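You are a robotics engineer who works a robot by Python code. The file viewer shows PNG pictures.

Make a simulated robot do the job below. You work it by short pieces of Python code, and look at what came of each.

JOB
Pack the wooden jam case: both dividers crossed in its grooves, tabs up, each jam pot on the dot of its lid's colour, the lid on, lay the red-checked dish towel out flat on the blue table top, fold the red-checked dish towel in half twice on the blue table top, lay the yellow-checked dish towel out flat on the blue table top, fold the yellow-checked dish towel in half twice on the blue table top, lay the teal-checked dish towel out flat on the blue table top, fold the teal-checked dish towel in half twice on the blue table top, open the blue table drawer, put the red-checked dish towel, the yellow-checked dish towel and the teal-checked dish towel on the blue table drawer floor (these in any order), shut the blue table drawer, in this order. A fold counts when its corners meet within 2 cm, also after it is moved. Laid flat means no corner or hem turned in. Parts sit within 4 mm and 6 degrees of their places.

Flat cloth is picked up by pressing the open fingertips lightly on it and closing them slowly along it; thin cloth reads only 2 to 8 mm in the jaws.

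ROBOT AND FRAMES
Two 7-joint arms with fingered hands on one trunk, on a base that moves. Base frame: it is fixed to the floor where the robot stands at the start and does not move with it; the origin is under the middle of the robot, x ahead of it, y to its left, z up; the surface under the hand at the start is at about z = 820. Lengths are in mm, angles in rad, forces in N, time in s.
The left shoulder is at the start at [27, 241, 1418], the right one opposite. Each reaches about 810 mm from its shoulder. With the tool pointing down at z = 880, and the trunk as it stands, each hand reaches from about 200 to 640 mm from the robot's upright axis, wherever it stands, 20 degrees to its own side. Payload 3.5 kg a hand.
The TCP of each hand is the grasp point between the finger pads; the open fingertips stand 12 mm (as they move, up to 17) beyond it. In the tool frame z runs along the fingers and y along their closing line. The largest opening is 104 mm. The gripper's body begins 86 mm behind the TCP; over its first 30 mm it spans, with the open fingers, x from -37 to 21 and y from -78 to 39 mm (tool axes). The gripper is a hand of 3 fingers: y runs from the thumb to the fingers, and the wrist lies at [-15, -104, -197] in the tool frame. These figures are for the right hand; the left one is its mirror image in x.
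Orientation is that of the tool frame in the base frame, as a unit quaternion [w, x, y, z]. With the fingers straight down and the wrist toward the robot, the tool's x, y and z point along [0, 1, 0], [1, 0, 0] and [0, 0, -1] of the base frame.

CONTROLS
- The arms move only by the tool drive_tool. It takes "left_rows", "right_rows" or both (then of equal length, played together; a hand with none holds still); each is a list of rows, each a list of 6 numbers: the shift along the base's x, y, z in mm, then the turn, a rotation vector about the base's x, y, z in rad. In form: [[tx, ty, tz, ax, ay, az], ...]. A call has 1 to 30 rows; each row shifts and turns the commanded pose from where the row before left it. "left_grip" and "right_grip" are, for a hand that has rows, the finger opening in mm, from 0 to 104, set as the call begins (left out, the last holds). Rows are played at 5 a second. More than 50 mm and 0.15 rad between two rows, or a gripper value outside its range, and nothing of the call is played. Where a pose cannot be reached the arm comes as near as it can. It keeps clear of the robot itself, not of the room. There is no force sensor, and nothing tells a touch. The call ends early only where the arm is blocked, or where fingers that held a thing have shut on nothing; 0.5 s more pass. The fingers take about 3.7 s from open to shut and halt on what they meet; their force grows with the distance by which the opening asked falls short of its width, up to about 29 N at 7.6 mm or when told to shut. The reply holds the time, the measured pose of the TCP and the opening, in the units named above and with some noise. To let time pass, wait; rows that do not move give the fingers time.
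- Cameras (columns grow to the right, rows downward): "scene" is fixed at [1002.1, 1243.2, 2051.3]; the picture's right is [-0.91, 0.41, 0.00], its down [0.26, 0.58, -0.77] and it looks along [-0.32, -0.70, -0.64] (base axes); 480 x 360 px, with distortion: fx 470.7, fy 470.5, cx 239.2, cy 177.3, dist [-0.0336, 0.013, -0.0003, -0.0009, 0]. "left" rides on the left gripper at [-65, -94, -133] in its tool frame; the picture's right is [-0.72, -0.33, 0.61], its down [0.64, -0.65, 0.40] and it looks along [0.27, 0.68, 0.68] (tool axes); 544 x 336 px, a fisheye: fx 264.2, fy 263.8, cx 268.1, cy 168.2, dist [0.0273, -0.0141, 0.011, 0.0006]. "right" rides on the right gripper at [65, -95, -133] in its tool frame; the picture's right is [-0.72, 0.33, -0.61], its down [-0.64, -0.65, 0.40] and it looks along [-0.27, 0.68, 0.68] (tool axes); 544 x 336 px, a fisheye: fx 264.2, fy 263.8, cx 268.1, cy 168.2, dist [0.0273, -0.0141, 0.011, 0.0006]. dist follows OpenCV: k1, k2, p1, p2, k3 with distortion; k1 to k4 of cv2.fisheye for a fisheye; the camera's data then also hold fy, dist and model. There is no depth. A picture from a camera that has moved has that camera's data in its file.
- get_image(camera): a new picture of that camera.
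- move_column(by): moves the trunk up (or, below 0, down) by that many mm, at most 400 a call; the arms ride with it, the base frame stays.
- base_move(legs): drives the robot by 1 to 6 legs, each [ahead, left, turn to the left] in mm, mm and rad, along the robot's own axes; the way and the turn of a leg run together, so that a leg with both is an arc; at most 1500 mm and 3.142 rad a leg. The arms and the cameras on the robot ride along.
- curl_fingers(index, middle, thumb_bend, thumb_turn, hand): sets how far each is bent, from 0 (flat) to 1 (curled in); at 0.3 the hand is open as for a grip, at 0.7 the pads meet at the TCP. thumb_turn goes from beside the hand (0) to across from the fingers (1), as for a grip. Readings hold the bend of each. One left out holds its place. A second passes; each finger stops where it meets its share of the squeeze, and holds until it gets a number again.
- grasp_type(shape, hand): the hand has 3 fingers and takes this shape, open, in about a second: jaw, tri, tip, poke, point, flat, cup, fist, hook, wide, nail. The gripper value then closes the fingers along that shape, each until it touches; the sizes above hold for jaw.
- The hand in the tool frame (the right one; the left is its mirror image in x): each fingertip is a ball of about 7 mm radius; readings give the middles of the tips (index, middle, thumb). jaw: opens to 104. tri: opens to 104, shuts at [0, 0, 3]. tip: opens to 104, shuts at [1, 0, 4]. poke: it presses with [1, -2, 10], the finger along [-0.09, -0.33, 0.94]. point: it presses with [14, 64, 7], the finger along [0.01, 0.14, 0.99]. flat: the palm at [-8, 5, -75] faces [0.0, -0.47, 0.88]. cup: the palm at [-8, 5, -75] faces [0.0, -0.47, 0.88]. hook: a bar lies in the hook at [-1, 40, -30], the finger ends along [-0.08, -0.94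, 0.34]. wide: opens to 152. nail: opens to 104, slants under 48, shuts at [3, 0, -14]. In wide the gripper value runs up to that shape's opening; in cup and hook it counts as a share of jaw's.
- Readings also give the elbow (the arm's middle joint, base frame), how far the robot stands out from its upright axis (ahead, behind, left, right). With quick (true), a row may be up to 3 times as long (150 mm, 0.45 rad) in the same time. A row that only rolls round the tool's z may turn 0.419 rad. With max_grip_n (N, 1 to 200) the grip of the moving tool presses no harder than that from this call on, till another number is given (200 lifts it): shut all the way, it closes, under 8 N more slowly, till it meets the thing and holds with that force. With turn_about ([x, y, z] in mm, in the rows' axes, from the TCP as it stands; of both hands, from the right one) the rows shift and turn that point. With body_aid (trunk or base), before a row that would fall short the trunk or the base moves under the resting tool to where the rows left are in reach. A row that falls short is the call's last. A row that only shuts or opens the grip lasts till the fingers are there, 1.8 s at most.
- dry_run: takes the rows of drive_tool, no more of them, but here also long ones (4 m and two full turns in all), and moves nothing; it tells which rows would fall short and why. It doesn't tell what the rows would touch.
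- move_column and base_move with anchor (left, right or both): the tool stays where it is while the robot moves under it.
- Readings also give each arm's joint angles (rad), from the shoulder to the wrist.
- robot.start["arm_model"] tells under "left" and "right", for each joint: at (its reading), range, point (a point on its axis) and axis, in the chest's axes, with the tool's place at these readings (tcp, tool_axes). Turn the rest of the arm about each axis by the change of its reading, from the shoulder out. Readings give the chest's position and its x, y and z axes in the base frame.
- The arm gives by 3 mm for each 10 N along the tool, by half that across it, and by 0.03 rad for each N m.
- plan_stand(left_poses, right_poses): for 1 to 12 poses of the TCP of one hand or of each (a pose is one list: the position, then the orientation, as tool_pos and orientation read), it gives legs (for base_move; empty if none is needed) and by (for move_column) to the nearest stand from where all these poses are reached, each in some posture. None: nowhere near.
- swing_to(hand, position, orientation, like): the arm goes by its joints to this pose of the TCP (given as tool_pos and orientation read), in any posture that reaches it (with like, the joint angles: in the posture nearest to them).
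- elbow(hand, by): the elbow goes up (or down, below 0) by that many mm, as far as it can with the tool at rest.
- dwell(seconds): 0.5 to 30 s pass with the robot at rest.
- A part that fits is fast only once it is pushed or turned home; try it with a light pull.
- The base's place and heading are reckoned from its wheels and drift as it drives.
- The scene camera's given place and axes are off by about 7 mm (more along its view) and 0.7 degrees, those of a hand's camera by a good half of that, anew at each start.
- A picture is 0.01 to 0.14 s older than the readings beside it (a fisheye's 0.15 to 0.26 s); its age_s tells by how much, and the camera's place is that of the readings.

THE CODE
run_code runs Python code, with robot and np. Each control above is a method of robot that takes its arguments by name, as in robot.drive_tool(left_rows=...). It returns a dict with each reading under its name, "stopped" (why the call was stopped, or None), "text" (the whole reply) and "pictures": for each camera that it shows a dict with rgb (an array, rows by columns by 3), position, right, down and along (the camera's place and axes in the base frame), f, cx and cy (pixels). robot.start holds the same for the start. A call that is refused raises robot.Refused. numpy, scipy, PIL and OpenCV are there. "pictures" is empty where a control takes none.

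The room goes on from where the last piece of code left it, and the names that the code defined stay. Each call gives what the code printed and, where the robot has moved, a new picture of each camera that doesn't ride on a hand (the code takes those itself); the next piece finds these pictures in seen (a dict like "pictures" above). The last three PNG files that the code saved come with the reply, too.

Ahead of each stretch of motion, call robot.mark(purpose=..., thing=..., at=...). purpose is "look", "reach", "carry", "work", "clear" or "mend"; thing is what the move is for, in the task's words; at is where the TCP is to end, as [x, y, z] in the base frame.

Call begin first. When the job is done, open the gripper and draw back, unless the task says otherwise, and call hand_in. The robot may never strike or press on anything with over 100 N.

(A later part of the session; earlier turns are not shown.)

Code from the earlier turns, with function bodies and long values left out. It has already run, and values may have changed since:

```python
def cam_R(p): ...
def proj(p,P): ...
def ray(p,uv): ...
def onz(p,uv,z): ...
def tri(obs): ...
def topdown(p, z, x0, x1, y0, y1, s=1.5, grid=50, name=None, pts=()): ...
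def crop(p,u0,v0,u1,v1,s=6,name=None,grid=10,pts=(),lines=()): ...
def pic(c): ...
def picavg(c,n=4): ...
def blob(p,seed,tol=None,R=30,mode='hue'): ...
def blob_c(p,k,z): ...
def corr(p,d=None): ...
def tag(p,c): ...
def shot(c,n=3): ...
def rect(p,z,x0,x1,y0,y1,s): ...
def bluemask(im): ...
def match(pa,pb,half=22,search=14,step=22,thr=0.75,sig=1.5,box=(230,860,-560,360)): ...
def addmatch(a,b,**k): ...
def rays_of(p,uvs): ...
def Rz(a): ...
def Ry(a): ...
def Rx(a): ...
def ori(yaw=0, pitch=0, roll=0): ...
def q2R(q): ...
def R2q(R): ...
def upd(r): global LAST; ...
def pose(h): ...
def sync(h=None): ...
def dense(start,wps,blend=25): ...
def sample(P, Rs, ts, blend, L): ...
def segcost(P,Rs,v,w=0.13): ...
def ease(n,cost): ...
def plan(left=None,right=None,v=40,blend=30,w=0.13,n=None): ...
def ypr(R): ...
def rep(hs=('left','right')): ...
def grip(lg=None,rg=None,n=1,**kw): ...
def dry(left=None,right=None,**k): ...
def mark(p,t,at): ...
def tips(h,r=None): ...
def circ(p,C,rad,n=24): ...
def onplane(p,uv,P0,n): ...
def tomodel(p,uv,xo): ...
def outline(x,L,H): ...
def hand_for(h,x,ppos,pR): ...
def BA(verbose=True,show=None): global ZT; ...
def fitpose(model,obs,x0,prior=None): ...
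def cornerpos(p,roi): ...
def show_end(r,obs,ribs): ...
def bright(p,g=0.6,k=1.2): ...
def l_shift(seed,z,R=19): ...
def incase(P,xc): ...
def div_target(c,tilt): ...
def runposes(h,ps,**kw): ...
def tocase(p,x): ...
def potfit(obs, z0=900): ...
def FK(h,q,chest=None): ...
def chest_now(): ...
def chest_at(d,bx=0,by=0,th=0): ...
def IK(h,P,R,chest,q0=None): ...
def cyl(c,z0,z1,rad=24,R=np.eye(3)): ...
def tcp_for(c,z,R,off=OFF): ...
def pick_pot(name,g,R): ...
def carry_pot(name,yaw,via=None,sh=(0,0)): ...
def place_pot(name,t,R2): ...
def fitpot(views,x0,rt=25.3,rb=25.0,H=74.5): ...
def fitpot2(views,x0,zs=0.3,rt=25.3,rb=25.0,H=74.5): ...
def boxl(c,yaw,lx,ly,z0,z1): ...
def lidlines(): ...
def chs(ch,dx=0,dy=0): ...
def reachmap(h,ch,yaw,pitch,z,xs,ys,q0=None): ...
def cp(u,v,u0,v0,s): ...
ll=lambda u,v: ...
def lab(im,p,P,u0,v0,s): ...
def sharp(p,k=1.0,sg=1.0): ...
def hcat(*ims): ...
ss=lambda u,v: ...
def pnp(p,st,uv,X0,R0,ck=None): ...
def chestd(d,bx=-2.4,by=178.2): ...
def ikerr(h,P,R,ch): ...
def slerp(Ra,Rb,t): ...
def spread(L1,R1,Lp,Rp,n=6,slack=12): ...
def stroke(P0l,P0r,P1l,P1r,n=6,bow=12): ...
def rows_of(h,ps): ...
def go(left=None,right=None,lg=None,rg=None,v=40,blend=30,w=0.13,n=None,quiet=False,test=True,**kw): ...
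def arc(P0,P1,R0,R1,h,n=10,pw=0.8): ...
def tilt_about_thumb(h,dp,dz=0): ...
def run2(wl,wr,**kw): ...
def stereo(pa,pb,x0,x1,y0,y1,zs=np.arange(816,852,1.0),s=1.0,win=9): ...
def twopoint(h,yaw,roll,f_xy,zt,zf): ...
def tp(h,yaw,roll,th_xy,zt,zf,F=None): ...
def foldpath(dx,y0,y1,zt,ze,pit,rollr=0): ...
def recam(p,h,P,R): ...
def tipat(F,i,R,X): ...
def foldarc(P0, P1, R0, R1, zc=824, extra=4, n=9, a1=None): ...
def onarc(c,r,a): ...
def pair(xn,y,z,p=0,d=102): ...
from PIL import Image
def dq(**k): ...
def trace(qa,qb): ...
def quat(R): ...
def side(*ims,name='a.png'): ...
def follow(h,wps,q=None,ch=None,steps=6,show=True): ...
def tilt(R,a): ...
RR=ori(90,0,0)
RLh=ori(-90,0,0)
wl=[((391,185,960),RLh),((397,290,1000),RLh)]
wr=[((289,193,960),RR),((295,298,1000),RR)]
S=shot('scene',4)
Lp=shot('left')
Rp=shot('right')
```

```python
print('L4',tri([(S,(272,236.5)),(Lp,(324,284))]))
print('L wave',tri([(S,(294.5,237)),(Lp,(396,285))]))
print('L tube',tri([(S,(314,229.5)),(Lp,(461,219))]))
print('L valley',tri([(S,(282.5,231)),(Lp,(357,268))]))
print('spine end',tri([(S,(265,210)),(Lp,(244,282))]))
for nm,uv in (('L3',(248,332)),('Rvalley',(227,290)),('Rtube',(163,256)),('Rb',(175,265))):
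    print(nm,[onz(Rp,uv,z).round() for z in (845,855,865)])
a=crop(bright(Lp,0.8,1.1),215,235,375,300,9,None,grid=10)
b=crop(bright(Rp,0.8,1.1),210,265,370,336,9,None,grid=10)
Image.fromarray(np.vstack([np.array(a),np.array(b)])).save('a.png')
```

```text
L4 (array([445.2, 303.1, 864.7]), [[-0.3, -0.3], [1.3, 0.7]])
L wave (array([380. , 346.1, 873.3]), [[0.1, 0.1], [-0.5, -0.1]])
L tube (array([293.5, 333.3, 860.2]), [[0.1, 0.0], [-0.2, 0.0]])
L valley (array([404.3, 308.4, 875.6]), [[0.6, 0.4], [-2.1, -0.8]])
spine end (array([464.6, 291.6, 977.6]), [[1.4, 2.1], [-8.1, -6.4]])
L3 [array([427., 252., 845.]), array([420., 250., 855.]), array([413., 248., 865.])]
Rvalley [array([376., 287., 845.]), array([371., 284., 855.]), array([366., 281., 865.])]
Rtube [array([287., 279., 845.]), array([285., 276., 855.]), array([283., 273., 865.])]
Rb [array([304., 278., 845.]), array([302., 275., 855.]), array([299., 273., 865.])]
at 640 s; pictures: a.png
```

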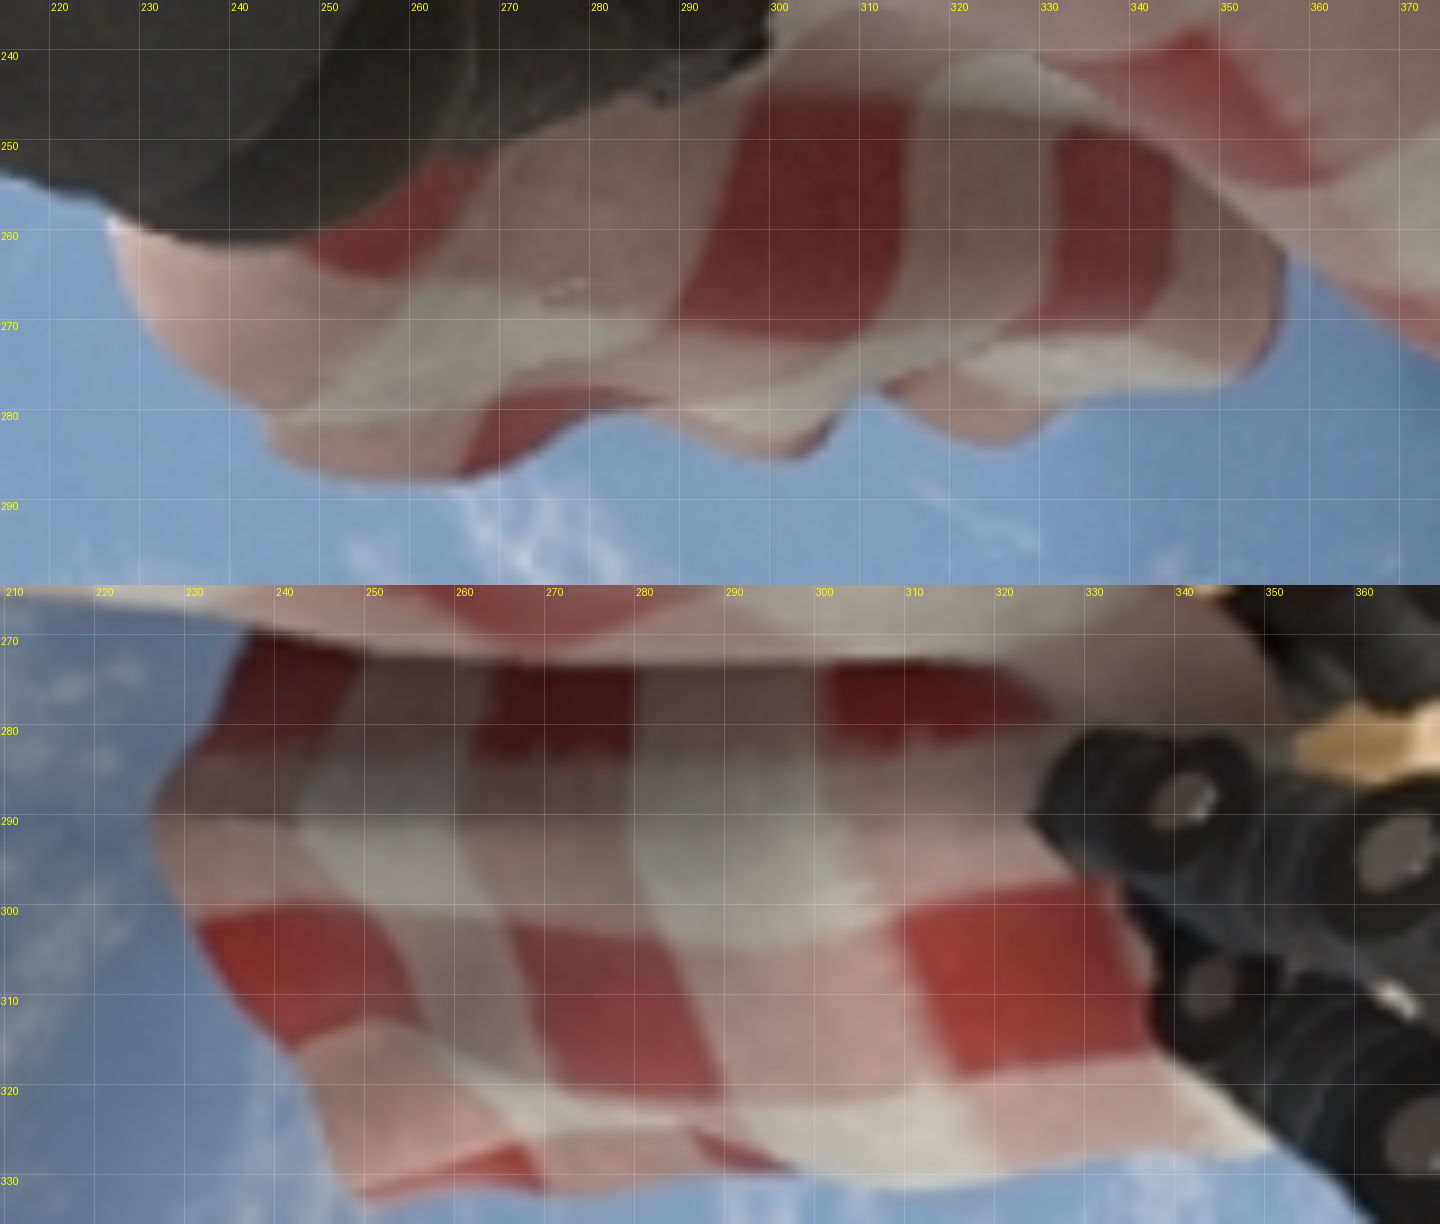

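```python
def PR(y,z,p=0,xn=293,d=102,dz=0):
    # right TCP sits 4 mm left of crest, left TCP 4 mm right of it; p>0: fingers lean toward -y
    return ((xn+d,y-4,z+dz),ori(-90,p,0)),((xn,y+4,z),ori(90,-p,0))
def gop(L,**k):
    return go(left=[a for a,b in L],right=[b for a,b in L],**k)
def dqp(L,**k): return dq(left=[a for a,b in L],right=[b for a,b in L],**k)
mark('work','red-checked dish towel',[344,280,915])
A=[PR(200,998),PR(118,980)]; B=[PR(130,964,2),PR(280,914,14)]; C=[PR(348,846,22)]
print(dqp(A+B+C,v=30))
try:
    gop(A,v=18,quiet=True)
    gop(B,v=14,blend=10)
except Exception as e: print('EXC',e)
S=shot('scene',4);Lp=shot('left');Rp=shot('right')
crop(bright(Lp,0.8,1.1),150,0,544,336,3,'a.png',grid=0)
crop(bright(Rp,0.8,1.1),0,60,400,336,3,'b.png',grid=0)
crop(sharp(bright(S,0.8,1.1)),235,175,335,255,13,'c.png',grid=5)
```

```text
every row is in reach
t 646.8 rows 15 stopped None
left [393.9 275.8 915. ] [-90.   13.9  -0.1] w 0.0 err [-1.1 -0.2  1. ] [ 0.1  0.1 -0. ] q [1.63, 0.79, -1.5, 1.65, 2.16, -0.93, -0.96] elb [205.0, 615.0, 1092.0]
right [293.5 284.2 914.5] [ 89.6 -13.6  -0. ] w 0.0 err [0.5 0.2 0.5] [ 0.4 -0.  -0.3] q [1.4, -0.02, -1.14, 1.63, 1.22, -1.59, -0.06] elb [263.0, -27.0, 1025.0]
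at 649 s; pictures: scene, a.png, b.png, c.png
```

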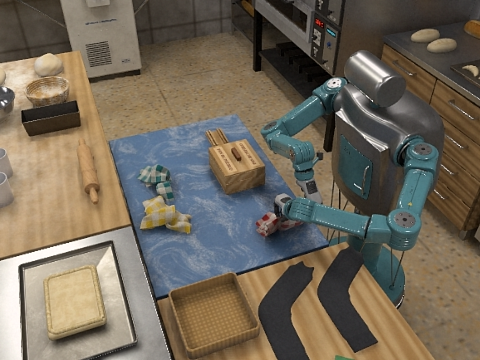

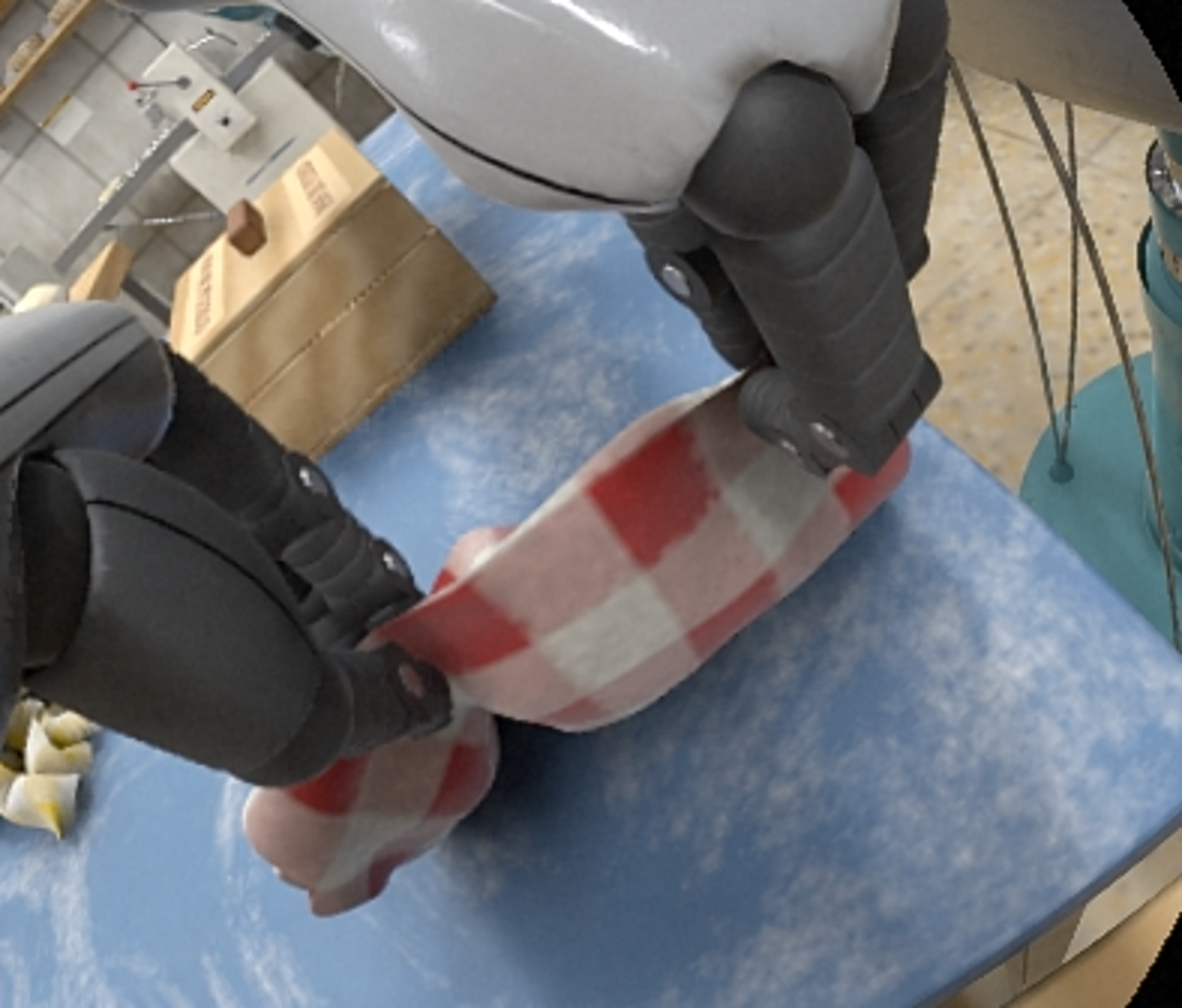

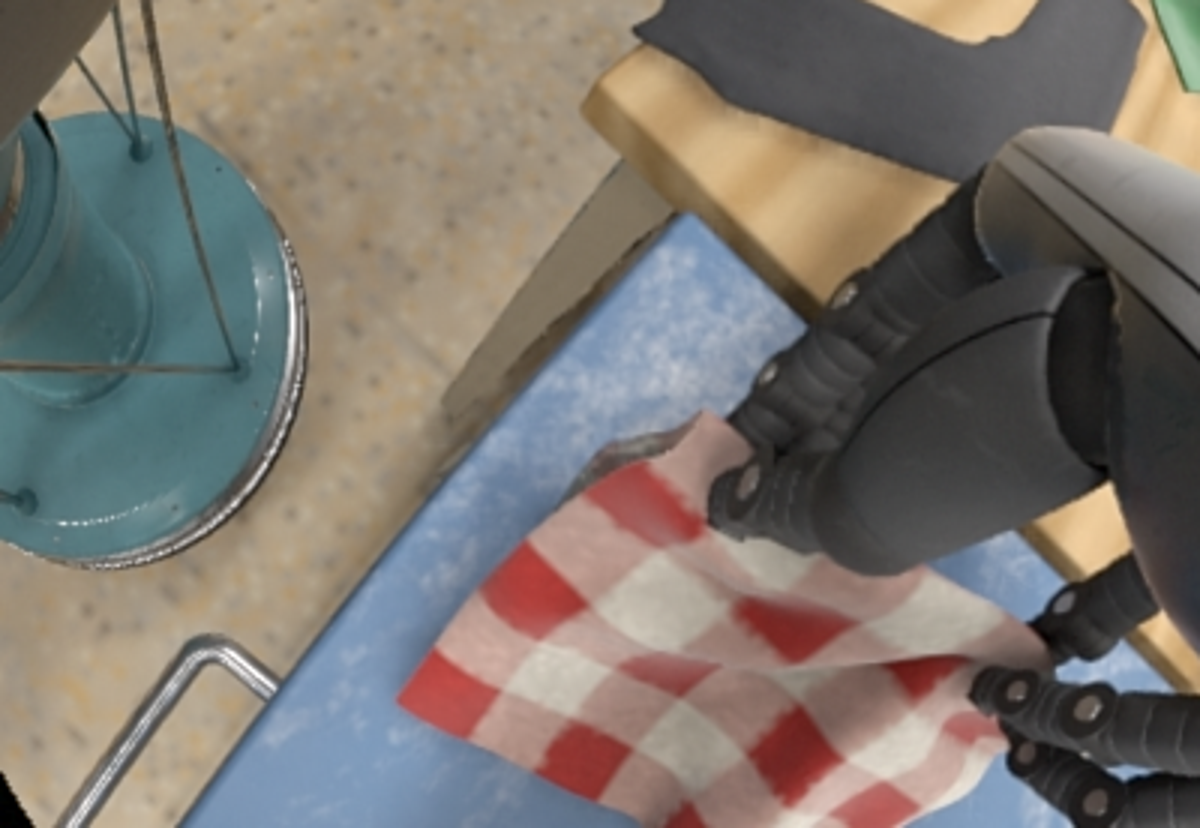

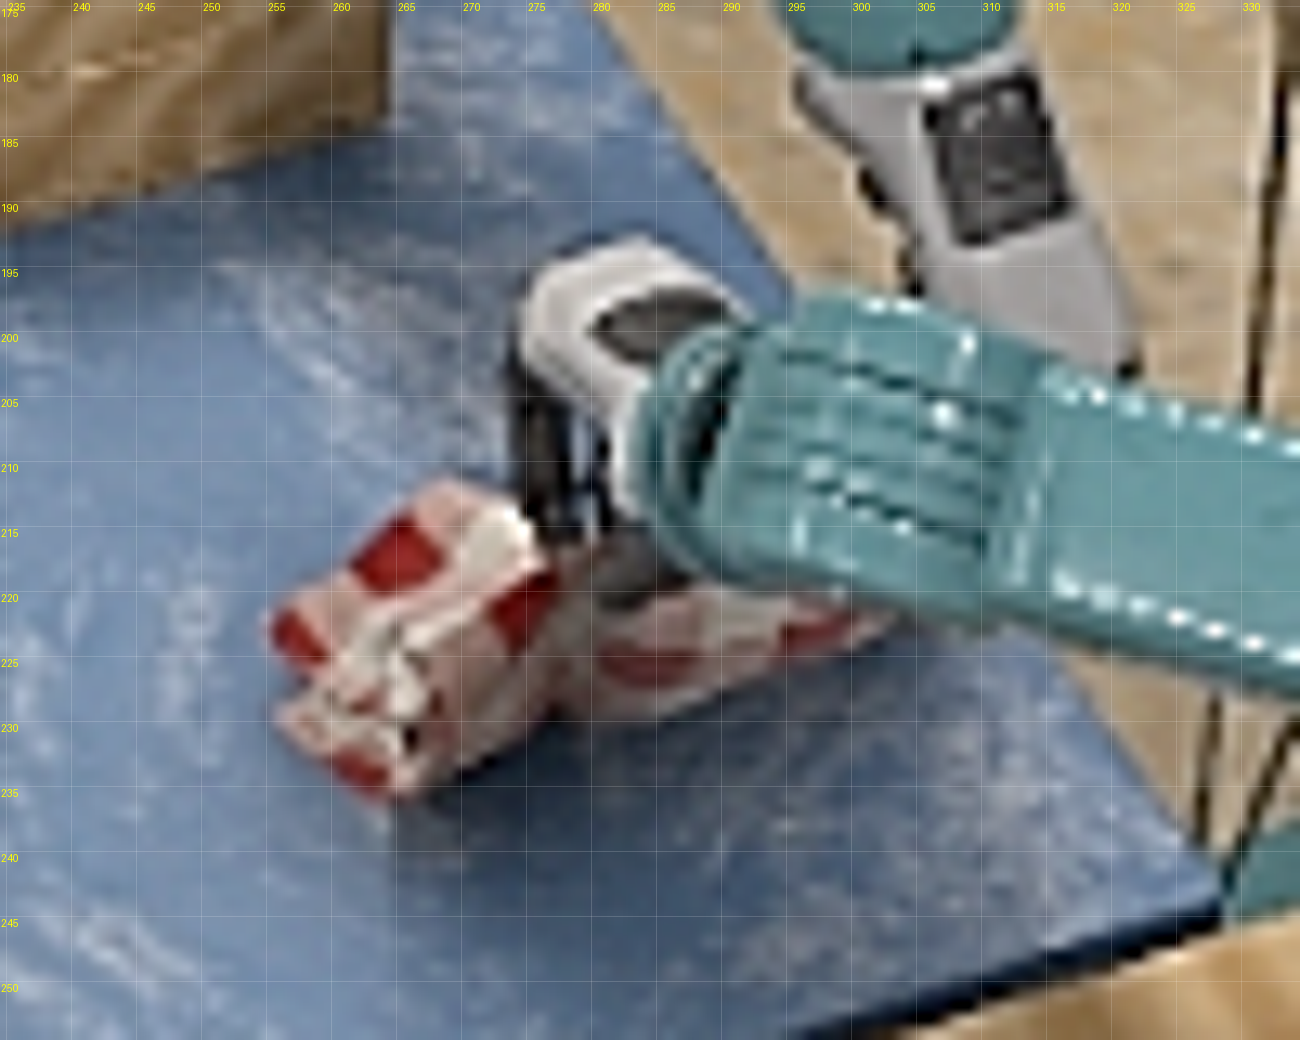

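```python
S=shot('scene',10)
for uv in ((254.5,222.5),(255.5,230),(264,236),(268,212),(261,233),(276,229)):
    print(uv,[onz(S,uv,z).round() for z in (822,840,860)])
a=crop(sharp(bright(S,0.8,1.1)),248,205,290,242,22,None,grid=5)
b=crop(bright(Lp,0.8,1.1),220,240,330,315,7,None,grid=10)
side(a,b,name='a.png')
topdown(bright(Rp,0.8,1.1),826,240,480,120,340,4,grid=20,name='c.png')
```

```text
(254.5, 222.5) [array([451., 183., 822.]), array([459., 198., 840.]), array([468., 216., 860.])]
(255.5, 230) [array([464., 218., 822.]), array([472., 233., 840.]), array([481., 250., 860.])]
(264, 236) [array([449., 257., 822.]), array([458., 271., 840.]), array([467., 288., 860.])]
(268, 212) [array([381., 154., 822.]), array([390., 170., 840.]), array([400., 188., 860.])]
(261, 233) [array([453., 239., 822.]), array([461., 254., 840.]), array([470., 271., 860.])]
(276, 229) [array([395., 244., 822.]), array([403., 259., 840.]), array([413., 275., 860.])]
at 653 s; pictures: a.png, c.png
```

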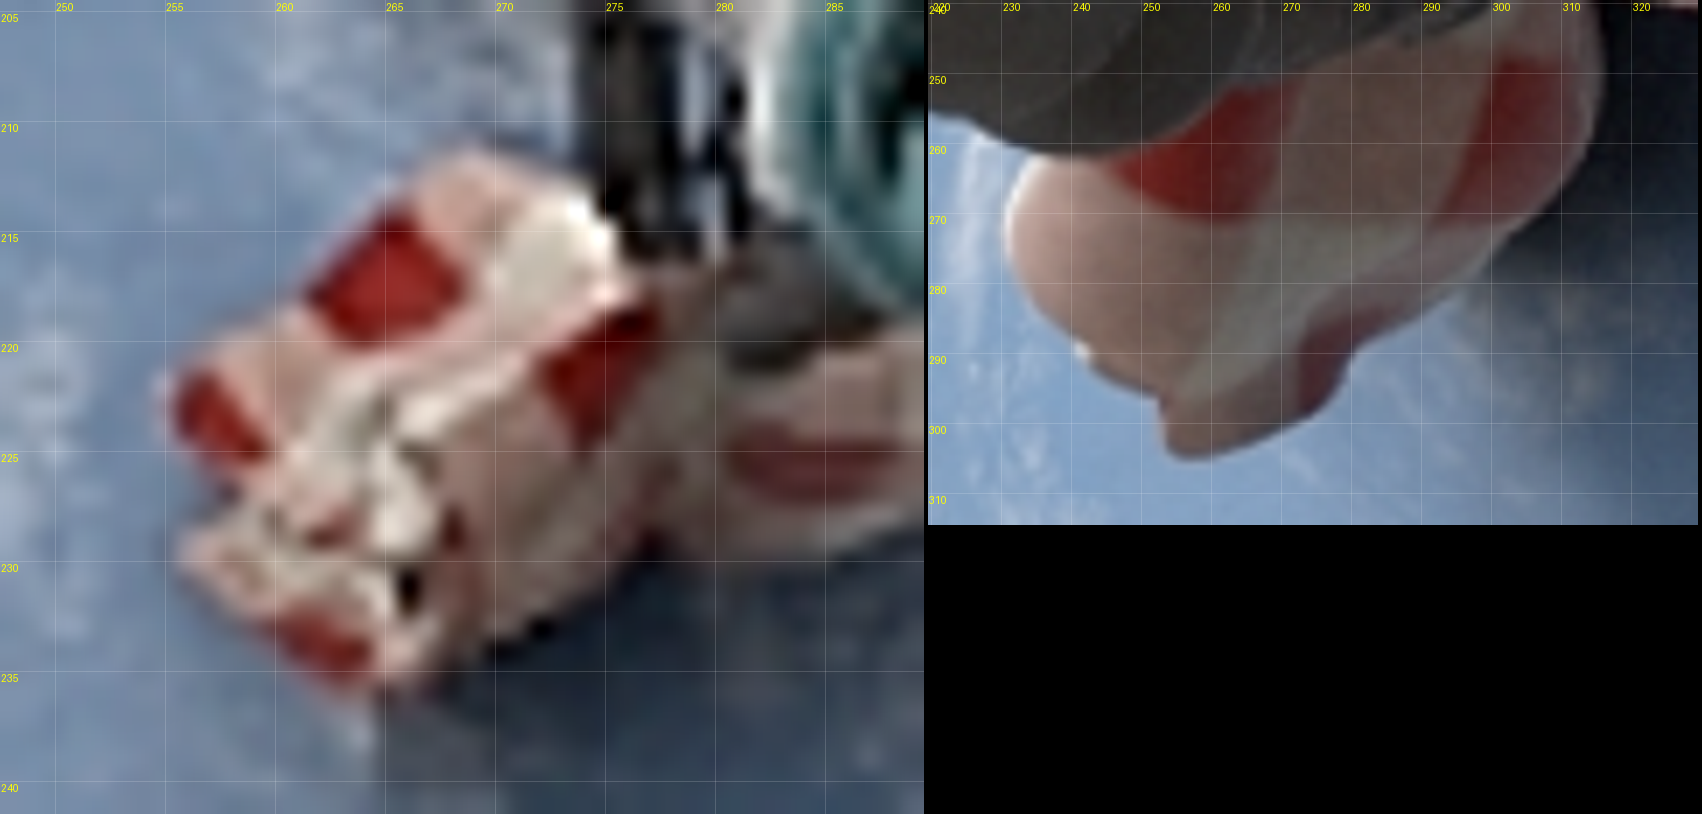

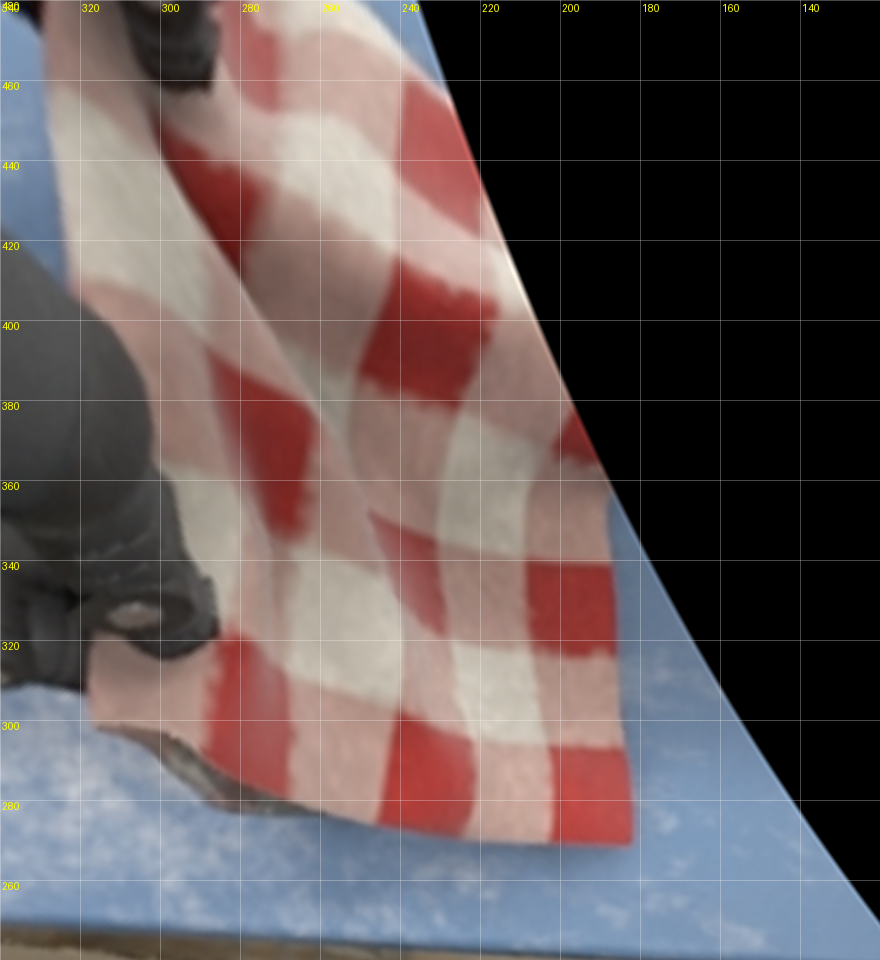

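```python
mark('work','red-checked dish towel',[344,350,846])
try: gop([PR(325,872,20),PR(350,846,22)],v=12,blend=10)
except Exception as e: print('EXC',e)
S=shot('scene',6);Lp=shot('left');Rp=shot('right')
crop(bright(Lp,0.8,1.1),150,0,544,336,3,'a.png',grid=0)
topdown(bright(Rp,0.8,1.1),828,240,500,160,380,4,grid=20,name='b.png')
crop(sharp(bright(S,0.8,1.1)),245,195,335,260,14,'c.png',grid=5)
```

```text
t 655.8 rows 10 stopped None
left [394.3 345.7 847.2] [-90.   21.9   0.2] w 0.0 err [-0.7 -0.3  1.2] [ 0.1 -0.2  0. ] q [1.36, 0.92, -1.39, 1.51, 2.36, -0.99, -1.41] elb [165.0, 643.0, 1045.0]
right [293.8 353.5 846.3] [ 89.9 -21.7  -0. ] w 0.0 err [ 0.8 -0.5  0.3] [ 0.3 -0.  -0.1] q [1.55, -0.3, -1.5, 1.18, 1.35, -1.35, -0.11] elb [252.0, 56.0, 1063.0]
at 656 s; pictures: scene, a.png, b.png, c.png
```

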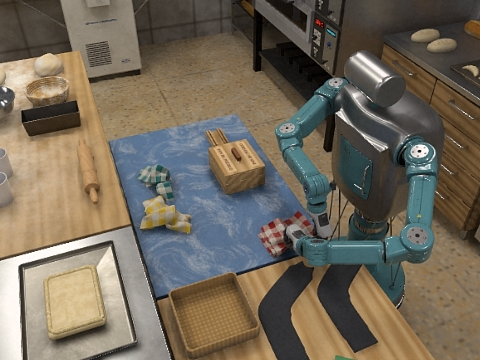

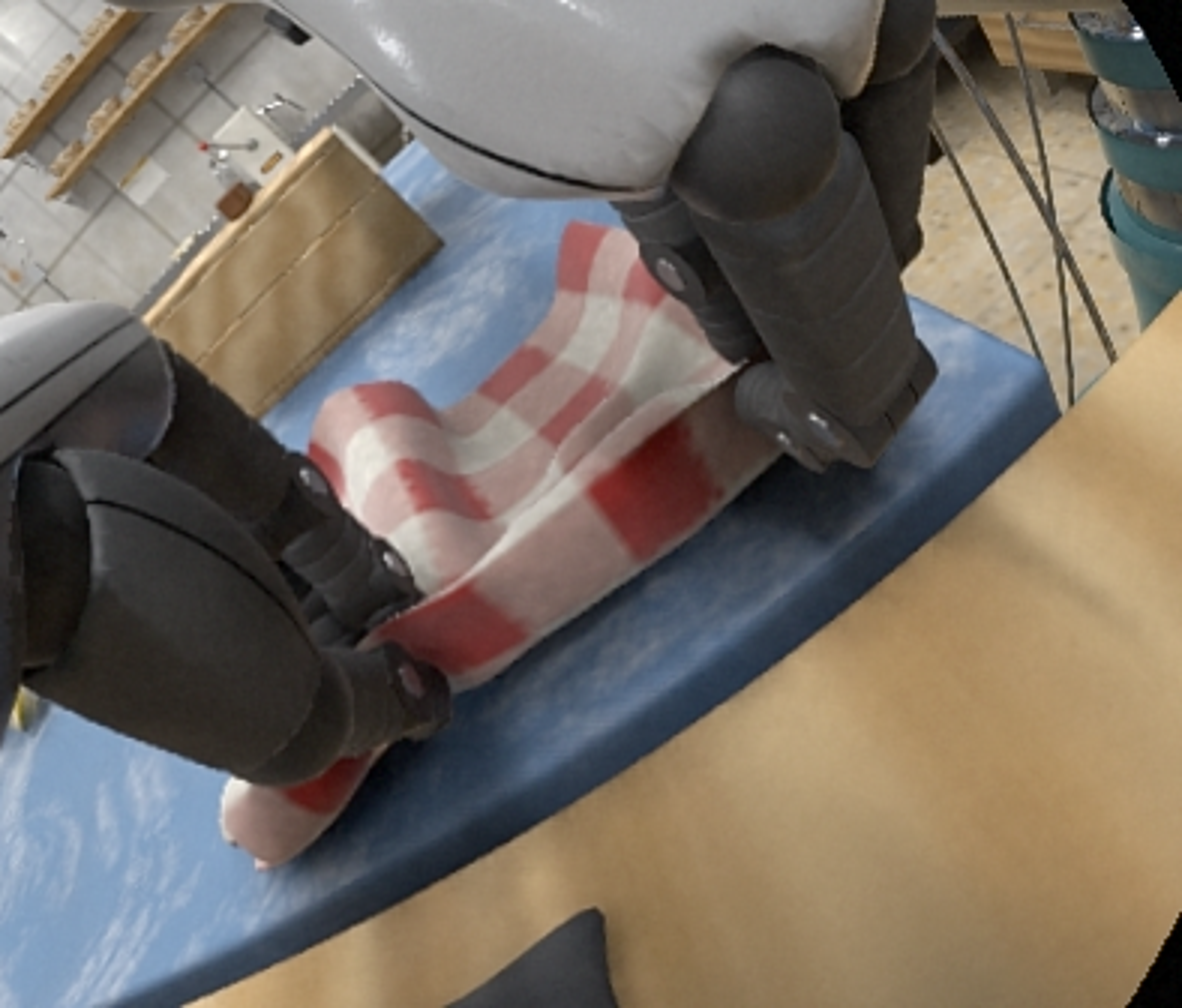

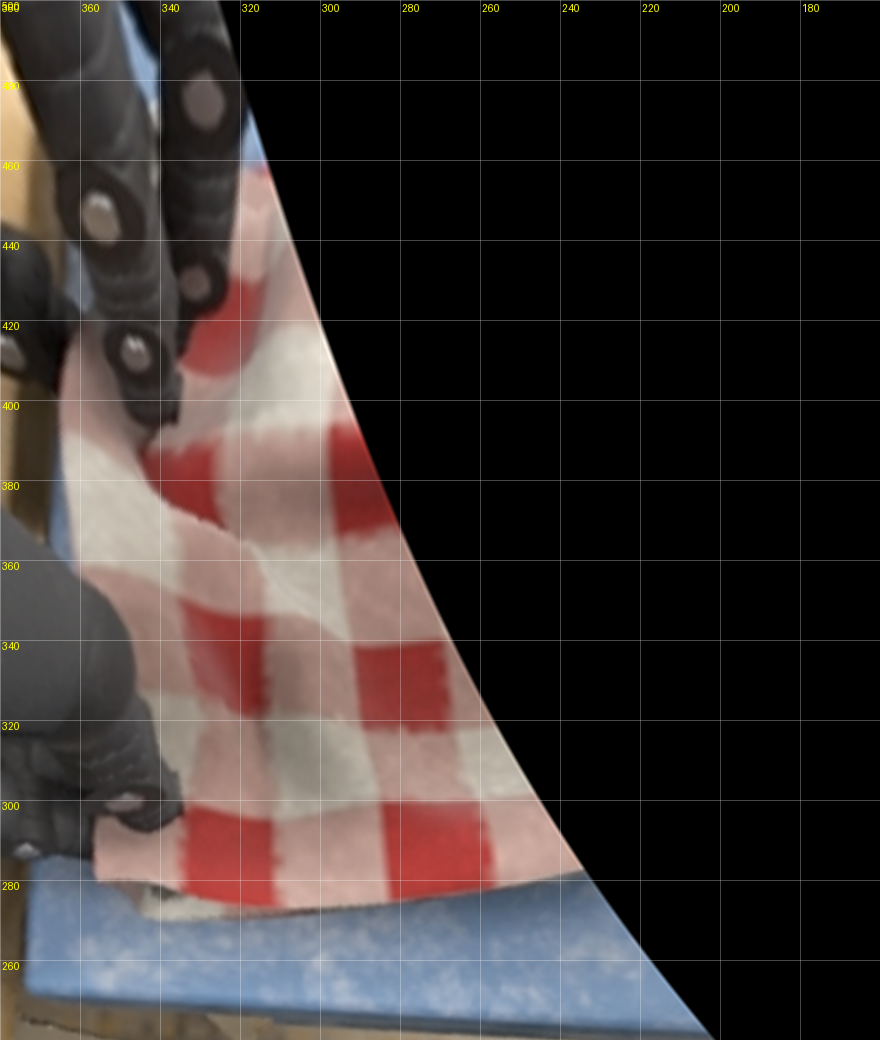

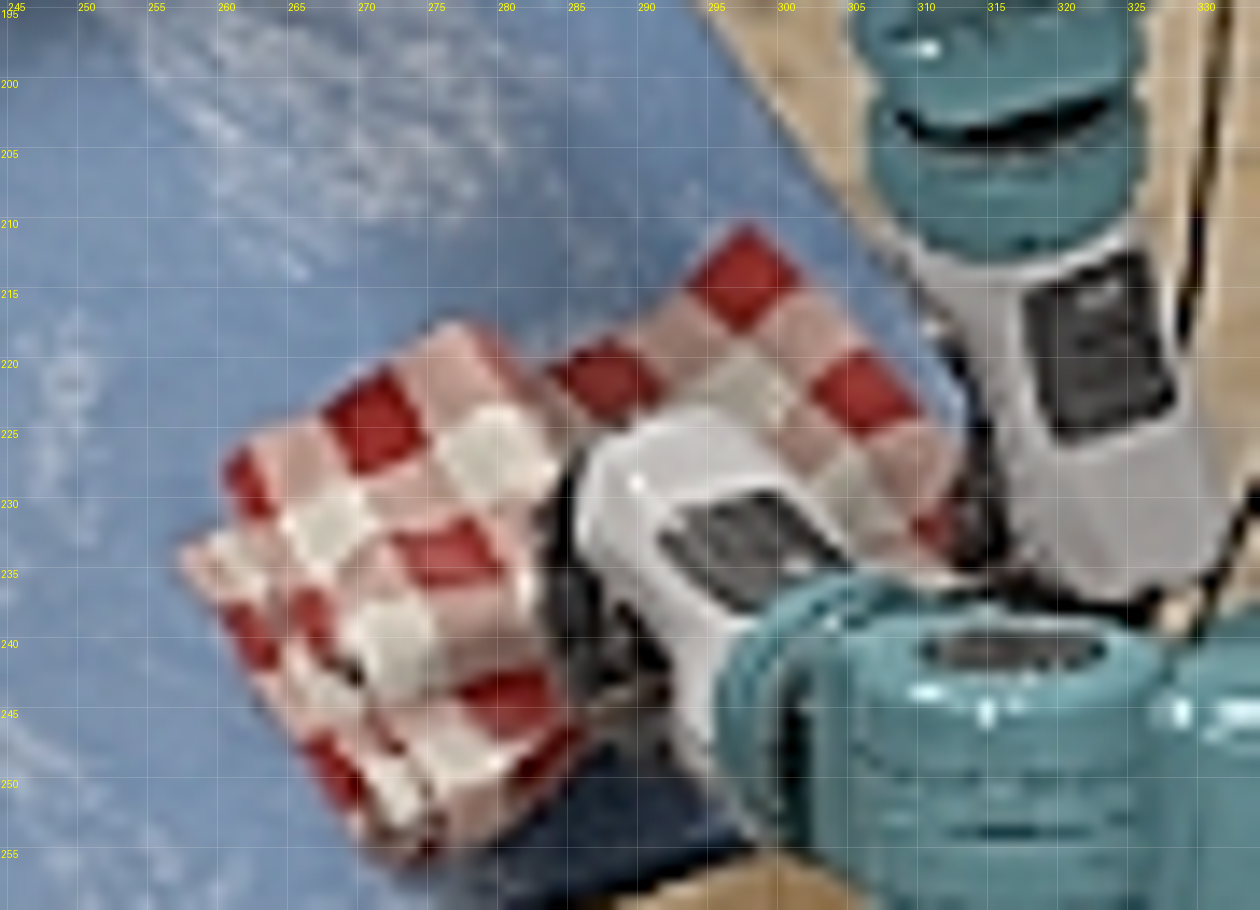

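```python
mark('clear','red-checked dish towel',[420,330,930])
try:
    gop([PR(350,848,22)],lg=26,rg=26,n=5,quiet=True)
    go(left=[((396,350,880),ori(-90,18,0)),((430,320,935),ori(-80,0,0))],right=[((293,356,880),ori(90,-18,0)),((290,270,940),ori(85,0,0))],v=20,blend=15)
except Exception as e: print('EXC',e)
S=shot('scene',6);Lp=shot('left');Rp=shot('right')
topdown(bright(Lp,0.8,1.1),828,240,510,170,390,5,grid=20,name='a.png')
topdown(bright(Rp,0.8,1.1),828,240,510,170,390,5,grid=20,name='b.png')
crop(sharp(bright(S,0.8,1.1)),245,195,335,260,14,'c.png',grid=5)
```

```text
t 659.9 rows 9 stopped None
left [428.9 319.2 936.5] [-80.1  -0.    0. ] w 26.9 err [-1.1 -0.8  1.5] [-0.   0.  -0.1] q [1.82, 0.76, -1.6, 1.58, 2.0, -1.05, -0.69] elb [214.0, 607.0, 1131.0]
right [290.3 269.1 940.6] [85.   0.1  0.2] w 26.9 err [ 0.3 -0.9  0.6] [ 0.1  0.2 -0. ] q [1.63, 0.26, -1.37, 1.87, 1.42, -1.13, 0.12] elb [275.0, -111.0, 1085.0]
at 660 s; pictures: scene, a.png, b.png, c.png
```

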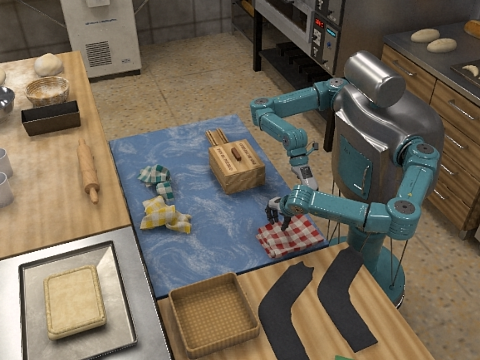

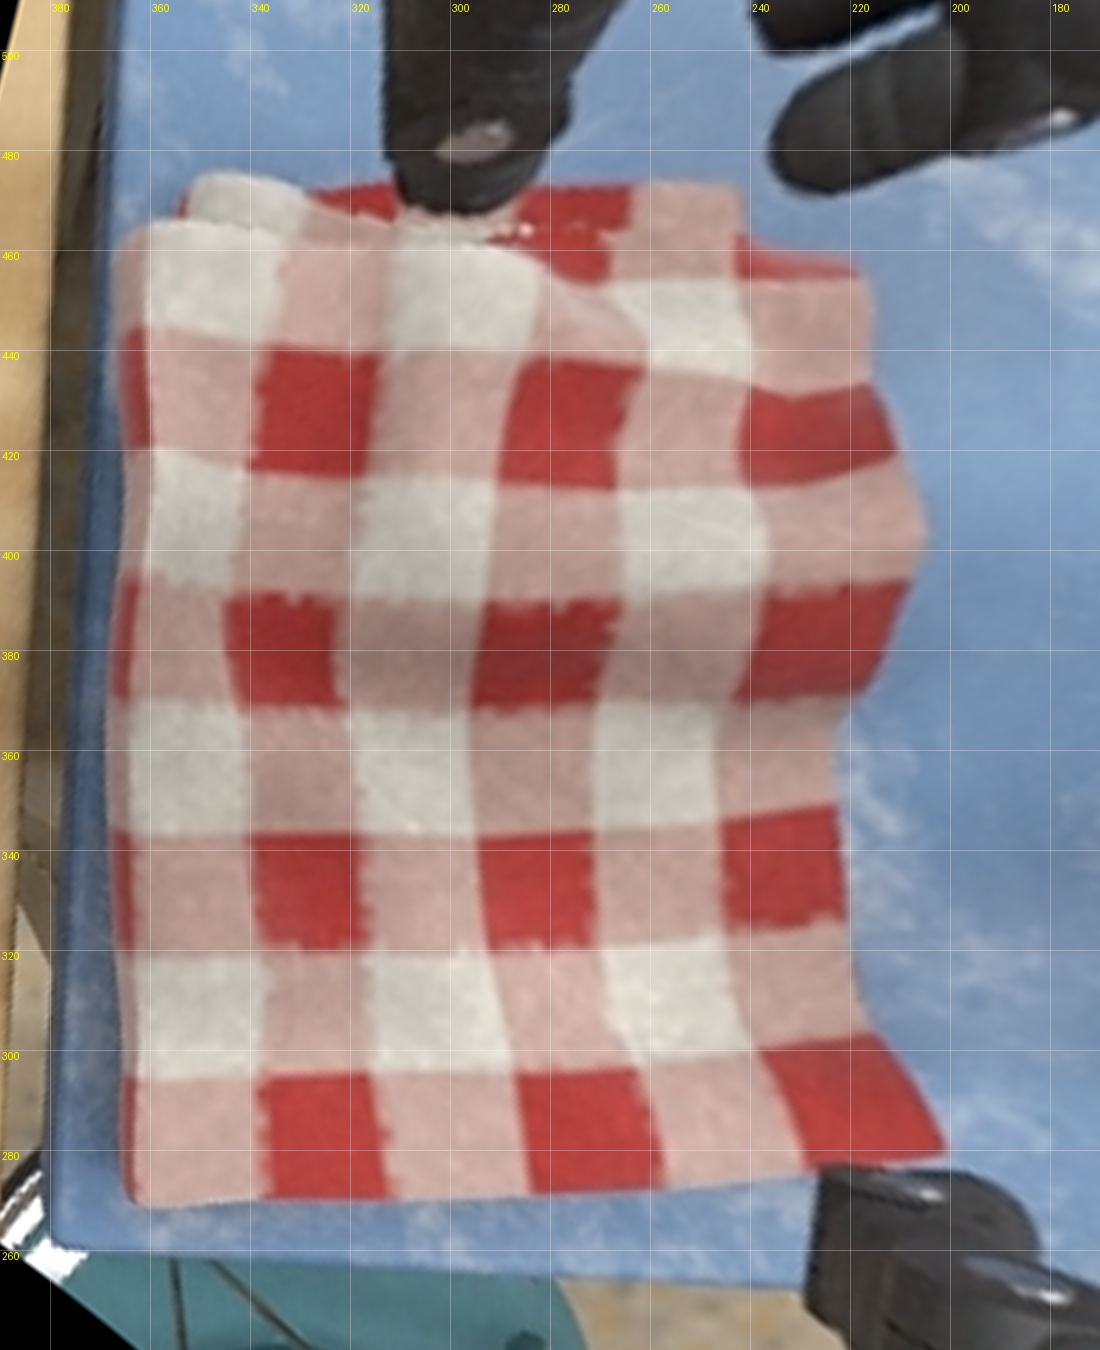

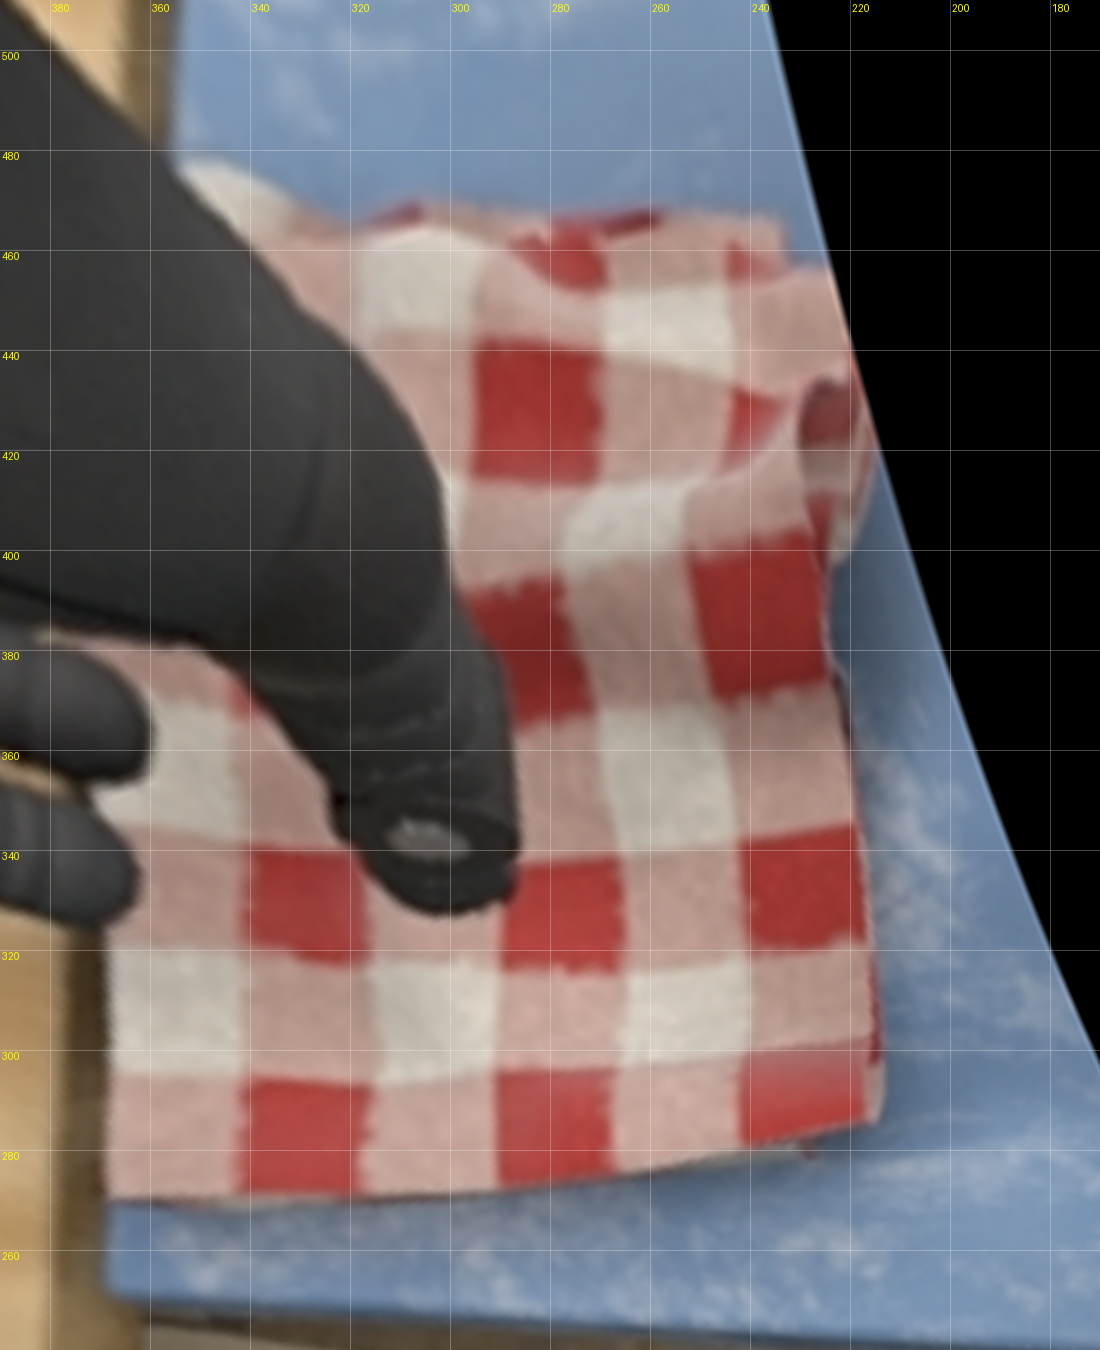

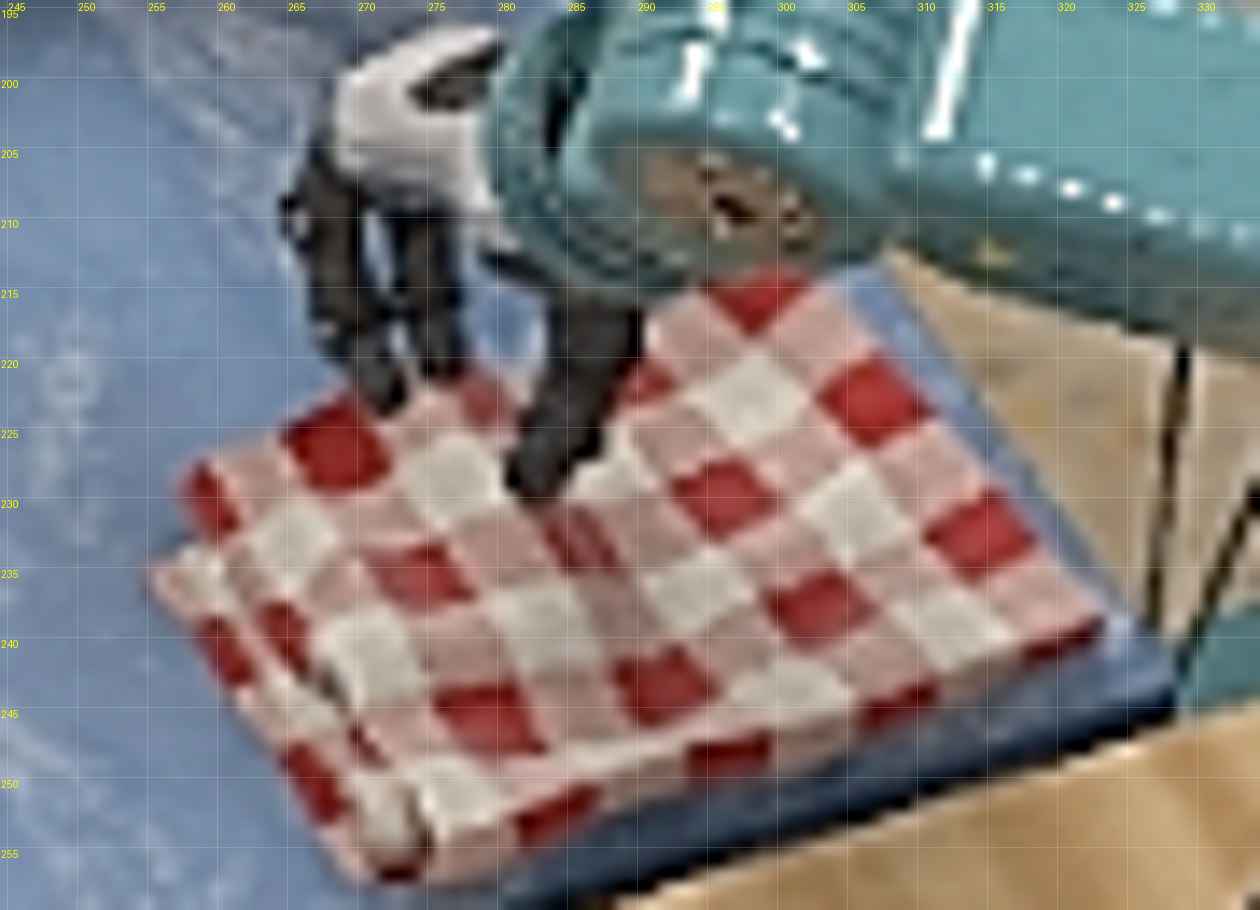

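```python
mark('mend','red-checked dish towel',[440,190,895])
try: go(right=[((380,195,935),ori(88,10,0)),((445,185,900),ori(90,22,0))],left=[((432,335,945),ori(-80,4,0)),((435,350,950),ori(-80,8,0))],v=22)
except Exception as e: print('EXC',e)
S=shot('scene',3);Lp=shot('left');Rp=shot('right')
print(Rp['position'])
u,v=proj(Rp,np.array([420,230,828.])); print(u,v)
crop(bright(Rp,0.75,1.1),int(u-110),int(v-110),int(u+110),min(336,int(v+80)),7,'a.png',grid=10)
topdown(bright(Lp,0.8,1.1),828,240,510,170,390,5,grid=20,name='b.png')
```

```text
t 662.6 rows 11 stopped None
left [433.4 350.1 951.1] [-80.2   8.2   0.2] w 26.9 err [-1.6  0.1  1.1] [-0.1 -0.2 -0.2] q [1.74, 0.87, -1.5, 1.56, 2.12, -1.05, -0.86] elb [190.0, 634.0, 1118.0]
right [445.6 184.5 899.5] [90.1 22.3 -0.1] w 26.9 err [ 0.6 -0.5 -0.5] [ 0.3 -0.1  0.1] q [1.33, 0.42, -1.09, 1.32, 1.91, -1.04, -0.98] elb [243.0, -160.0, 1012.0]
[382.72  41.41 988.28]
189.41955915628552 206.98794788269333
at 663 s; pictures: scene, a.png, b.png
```

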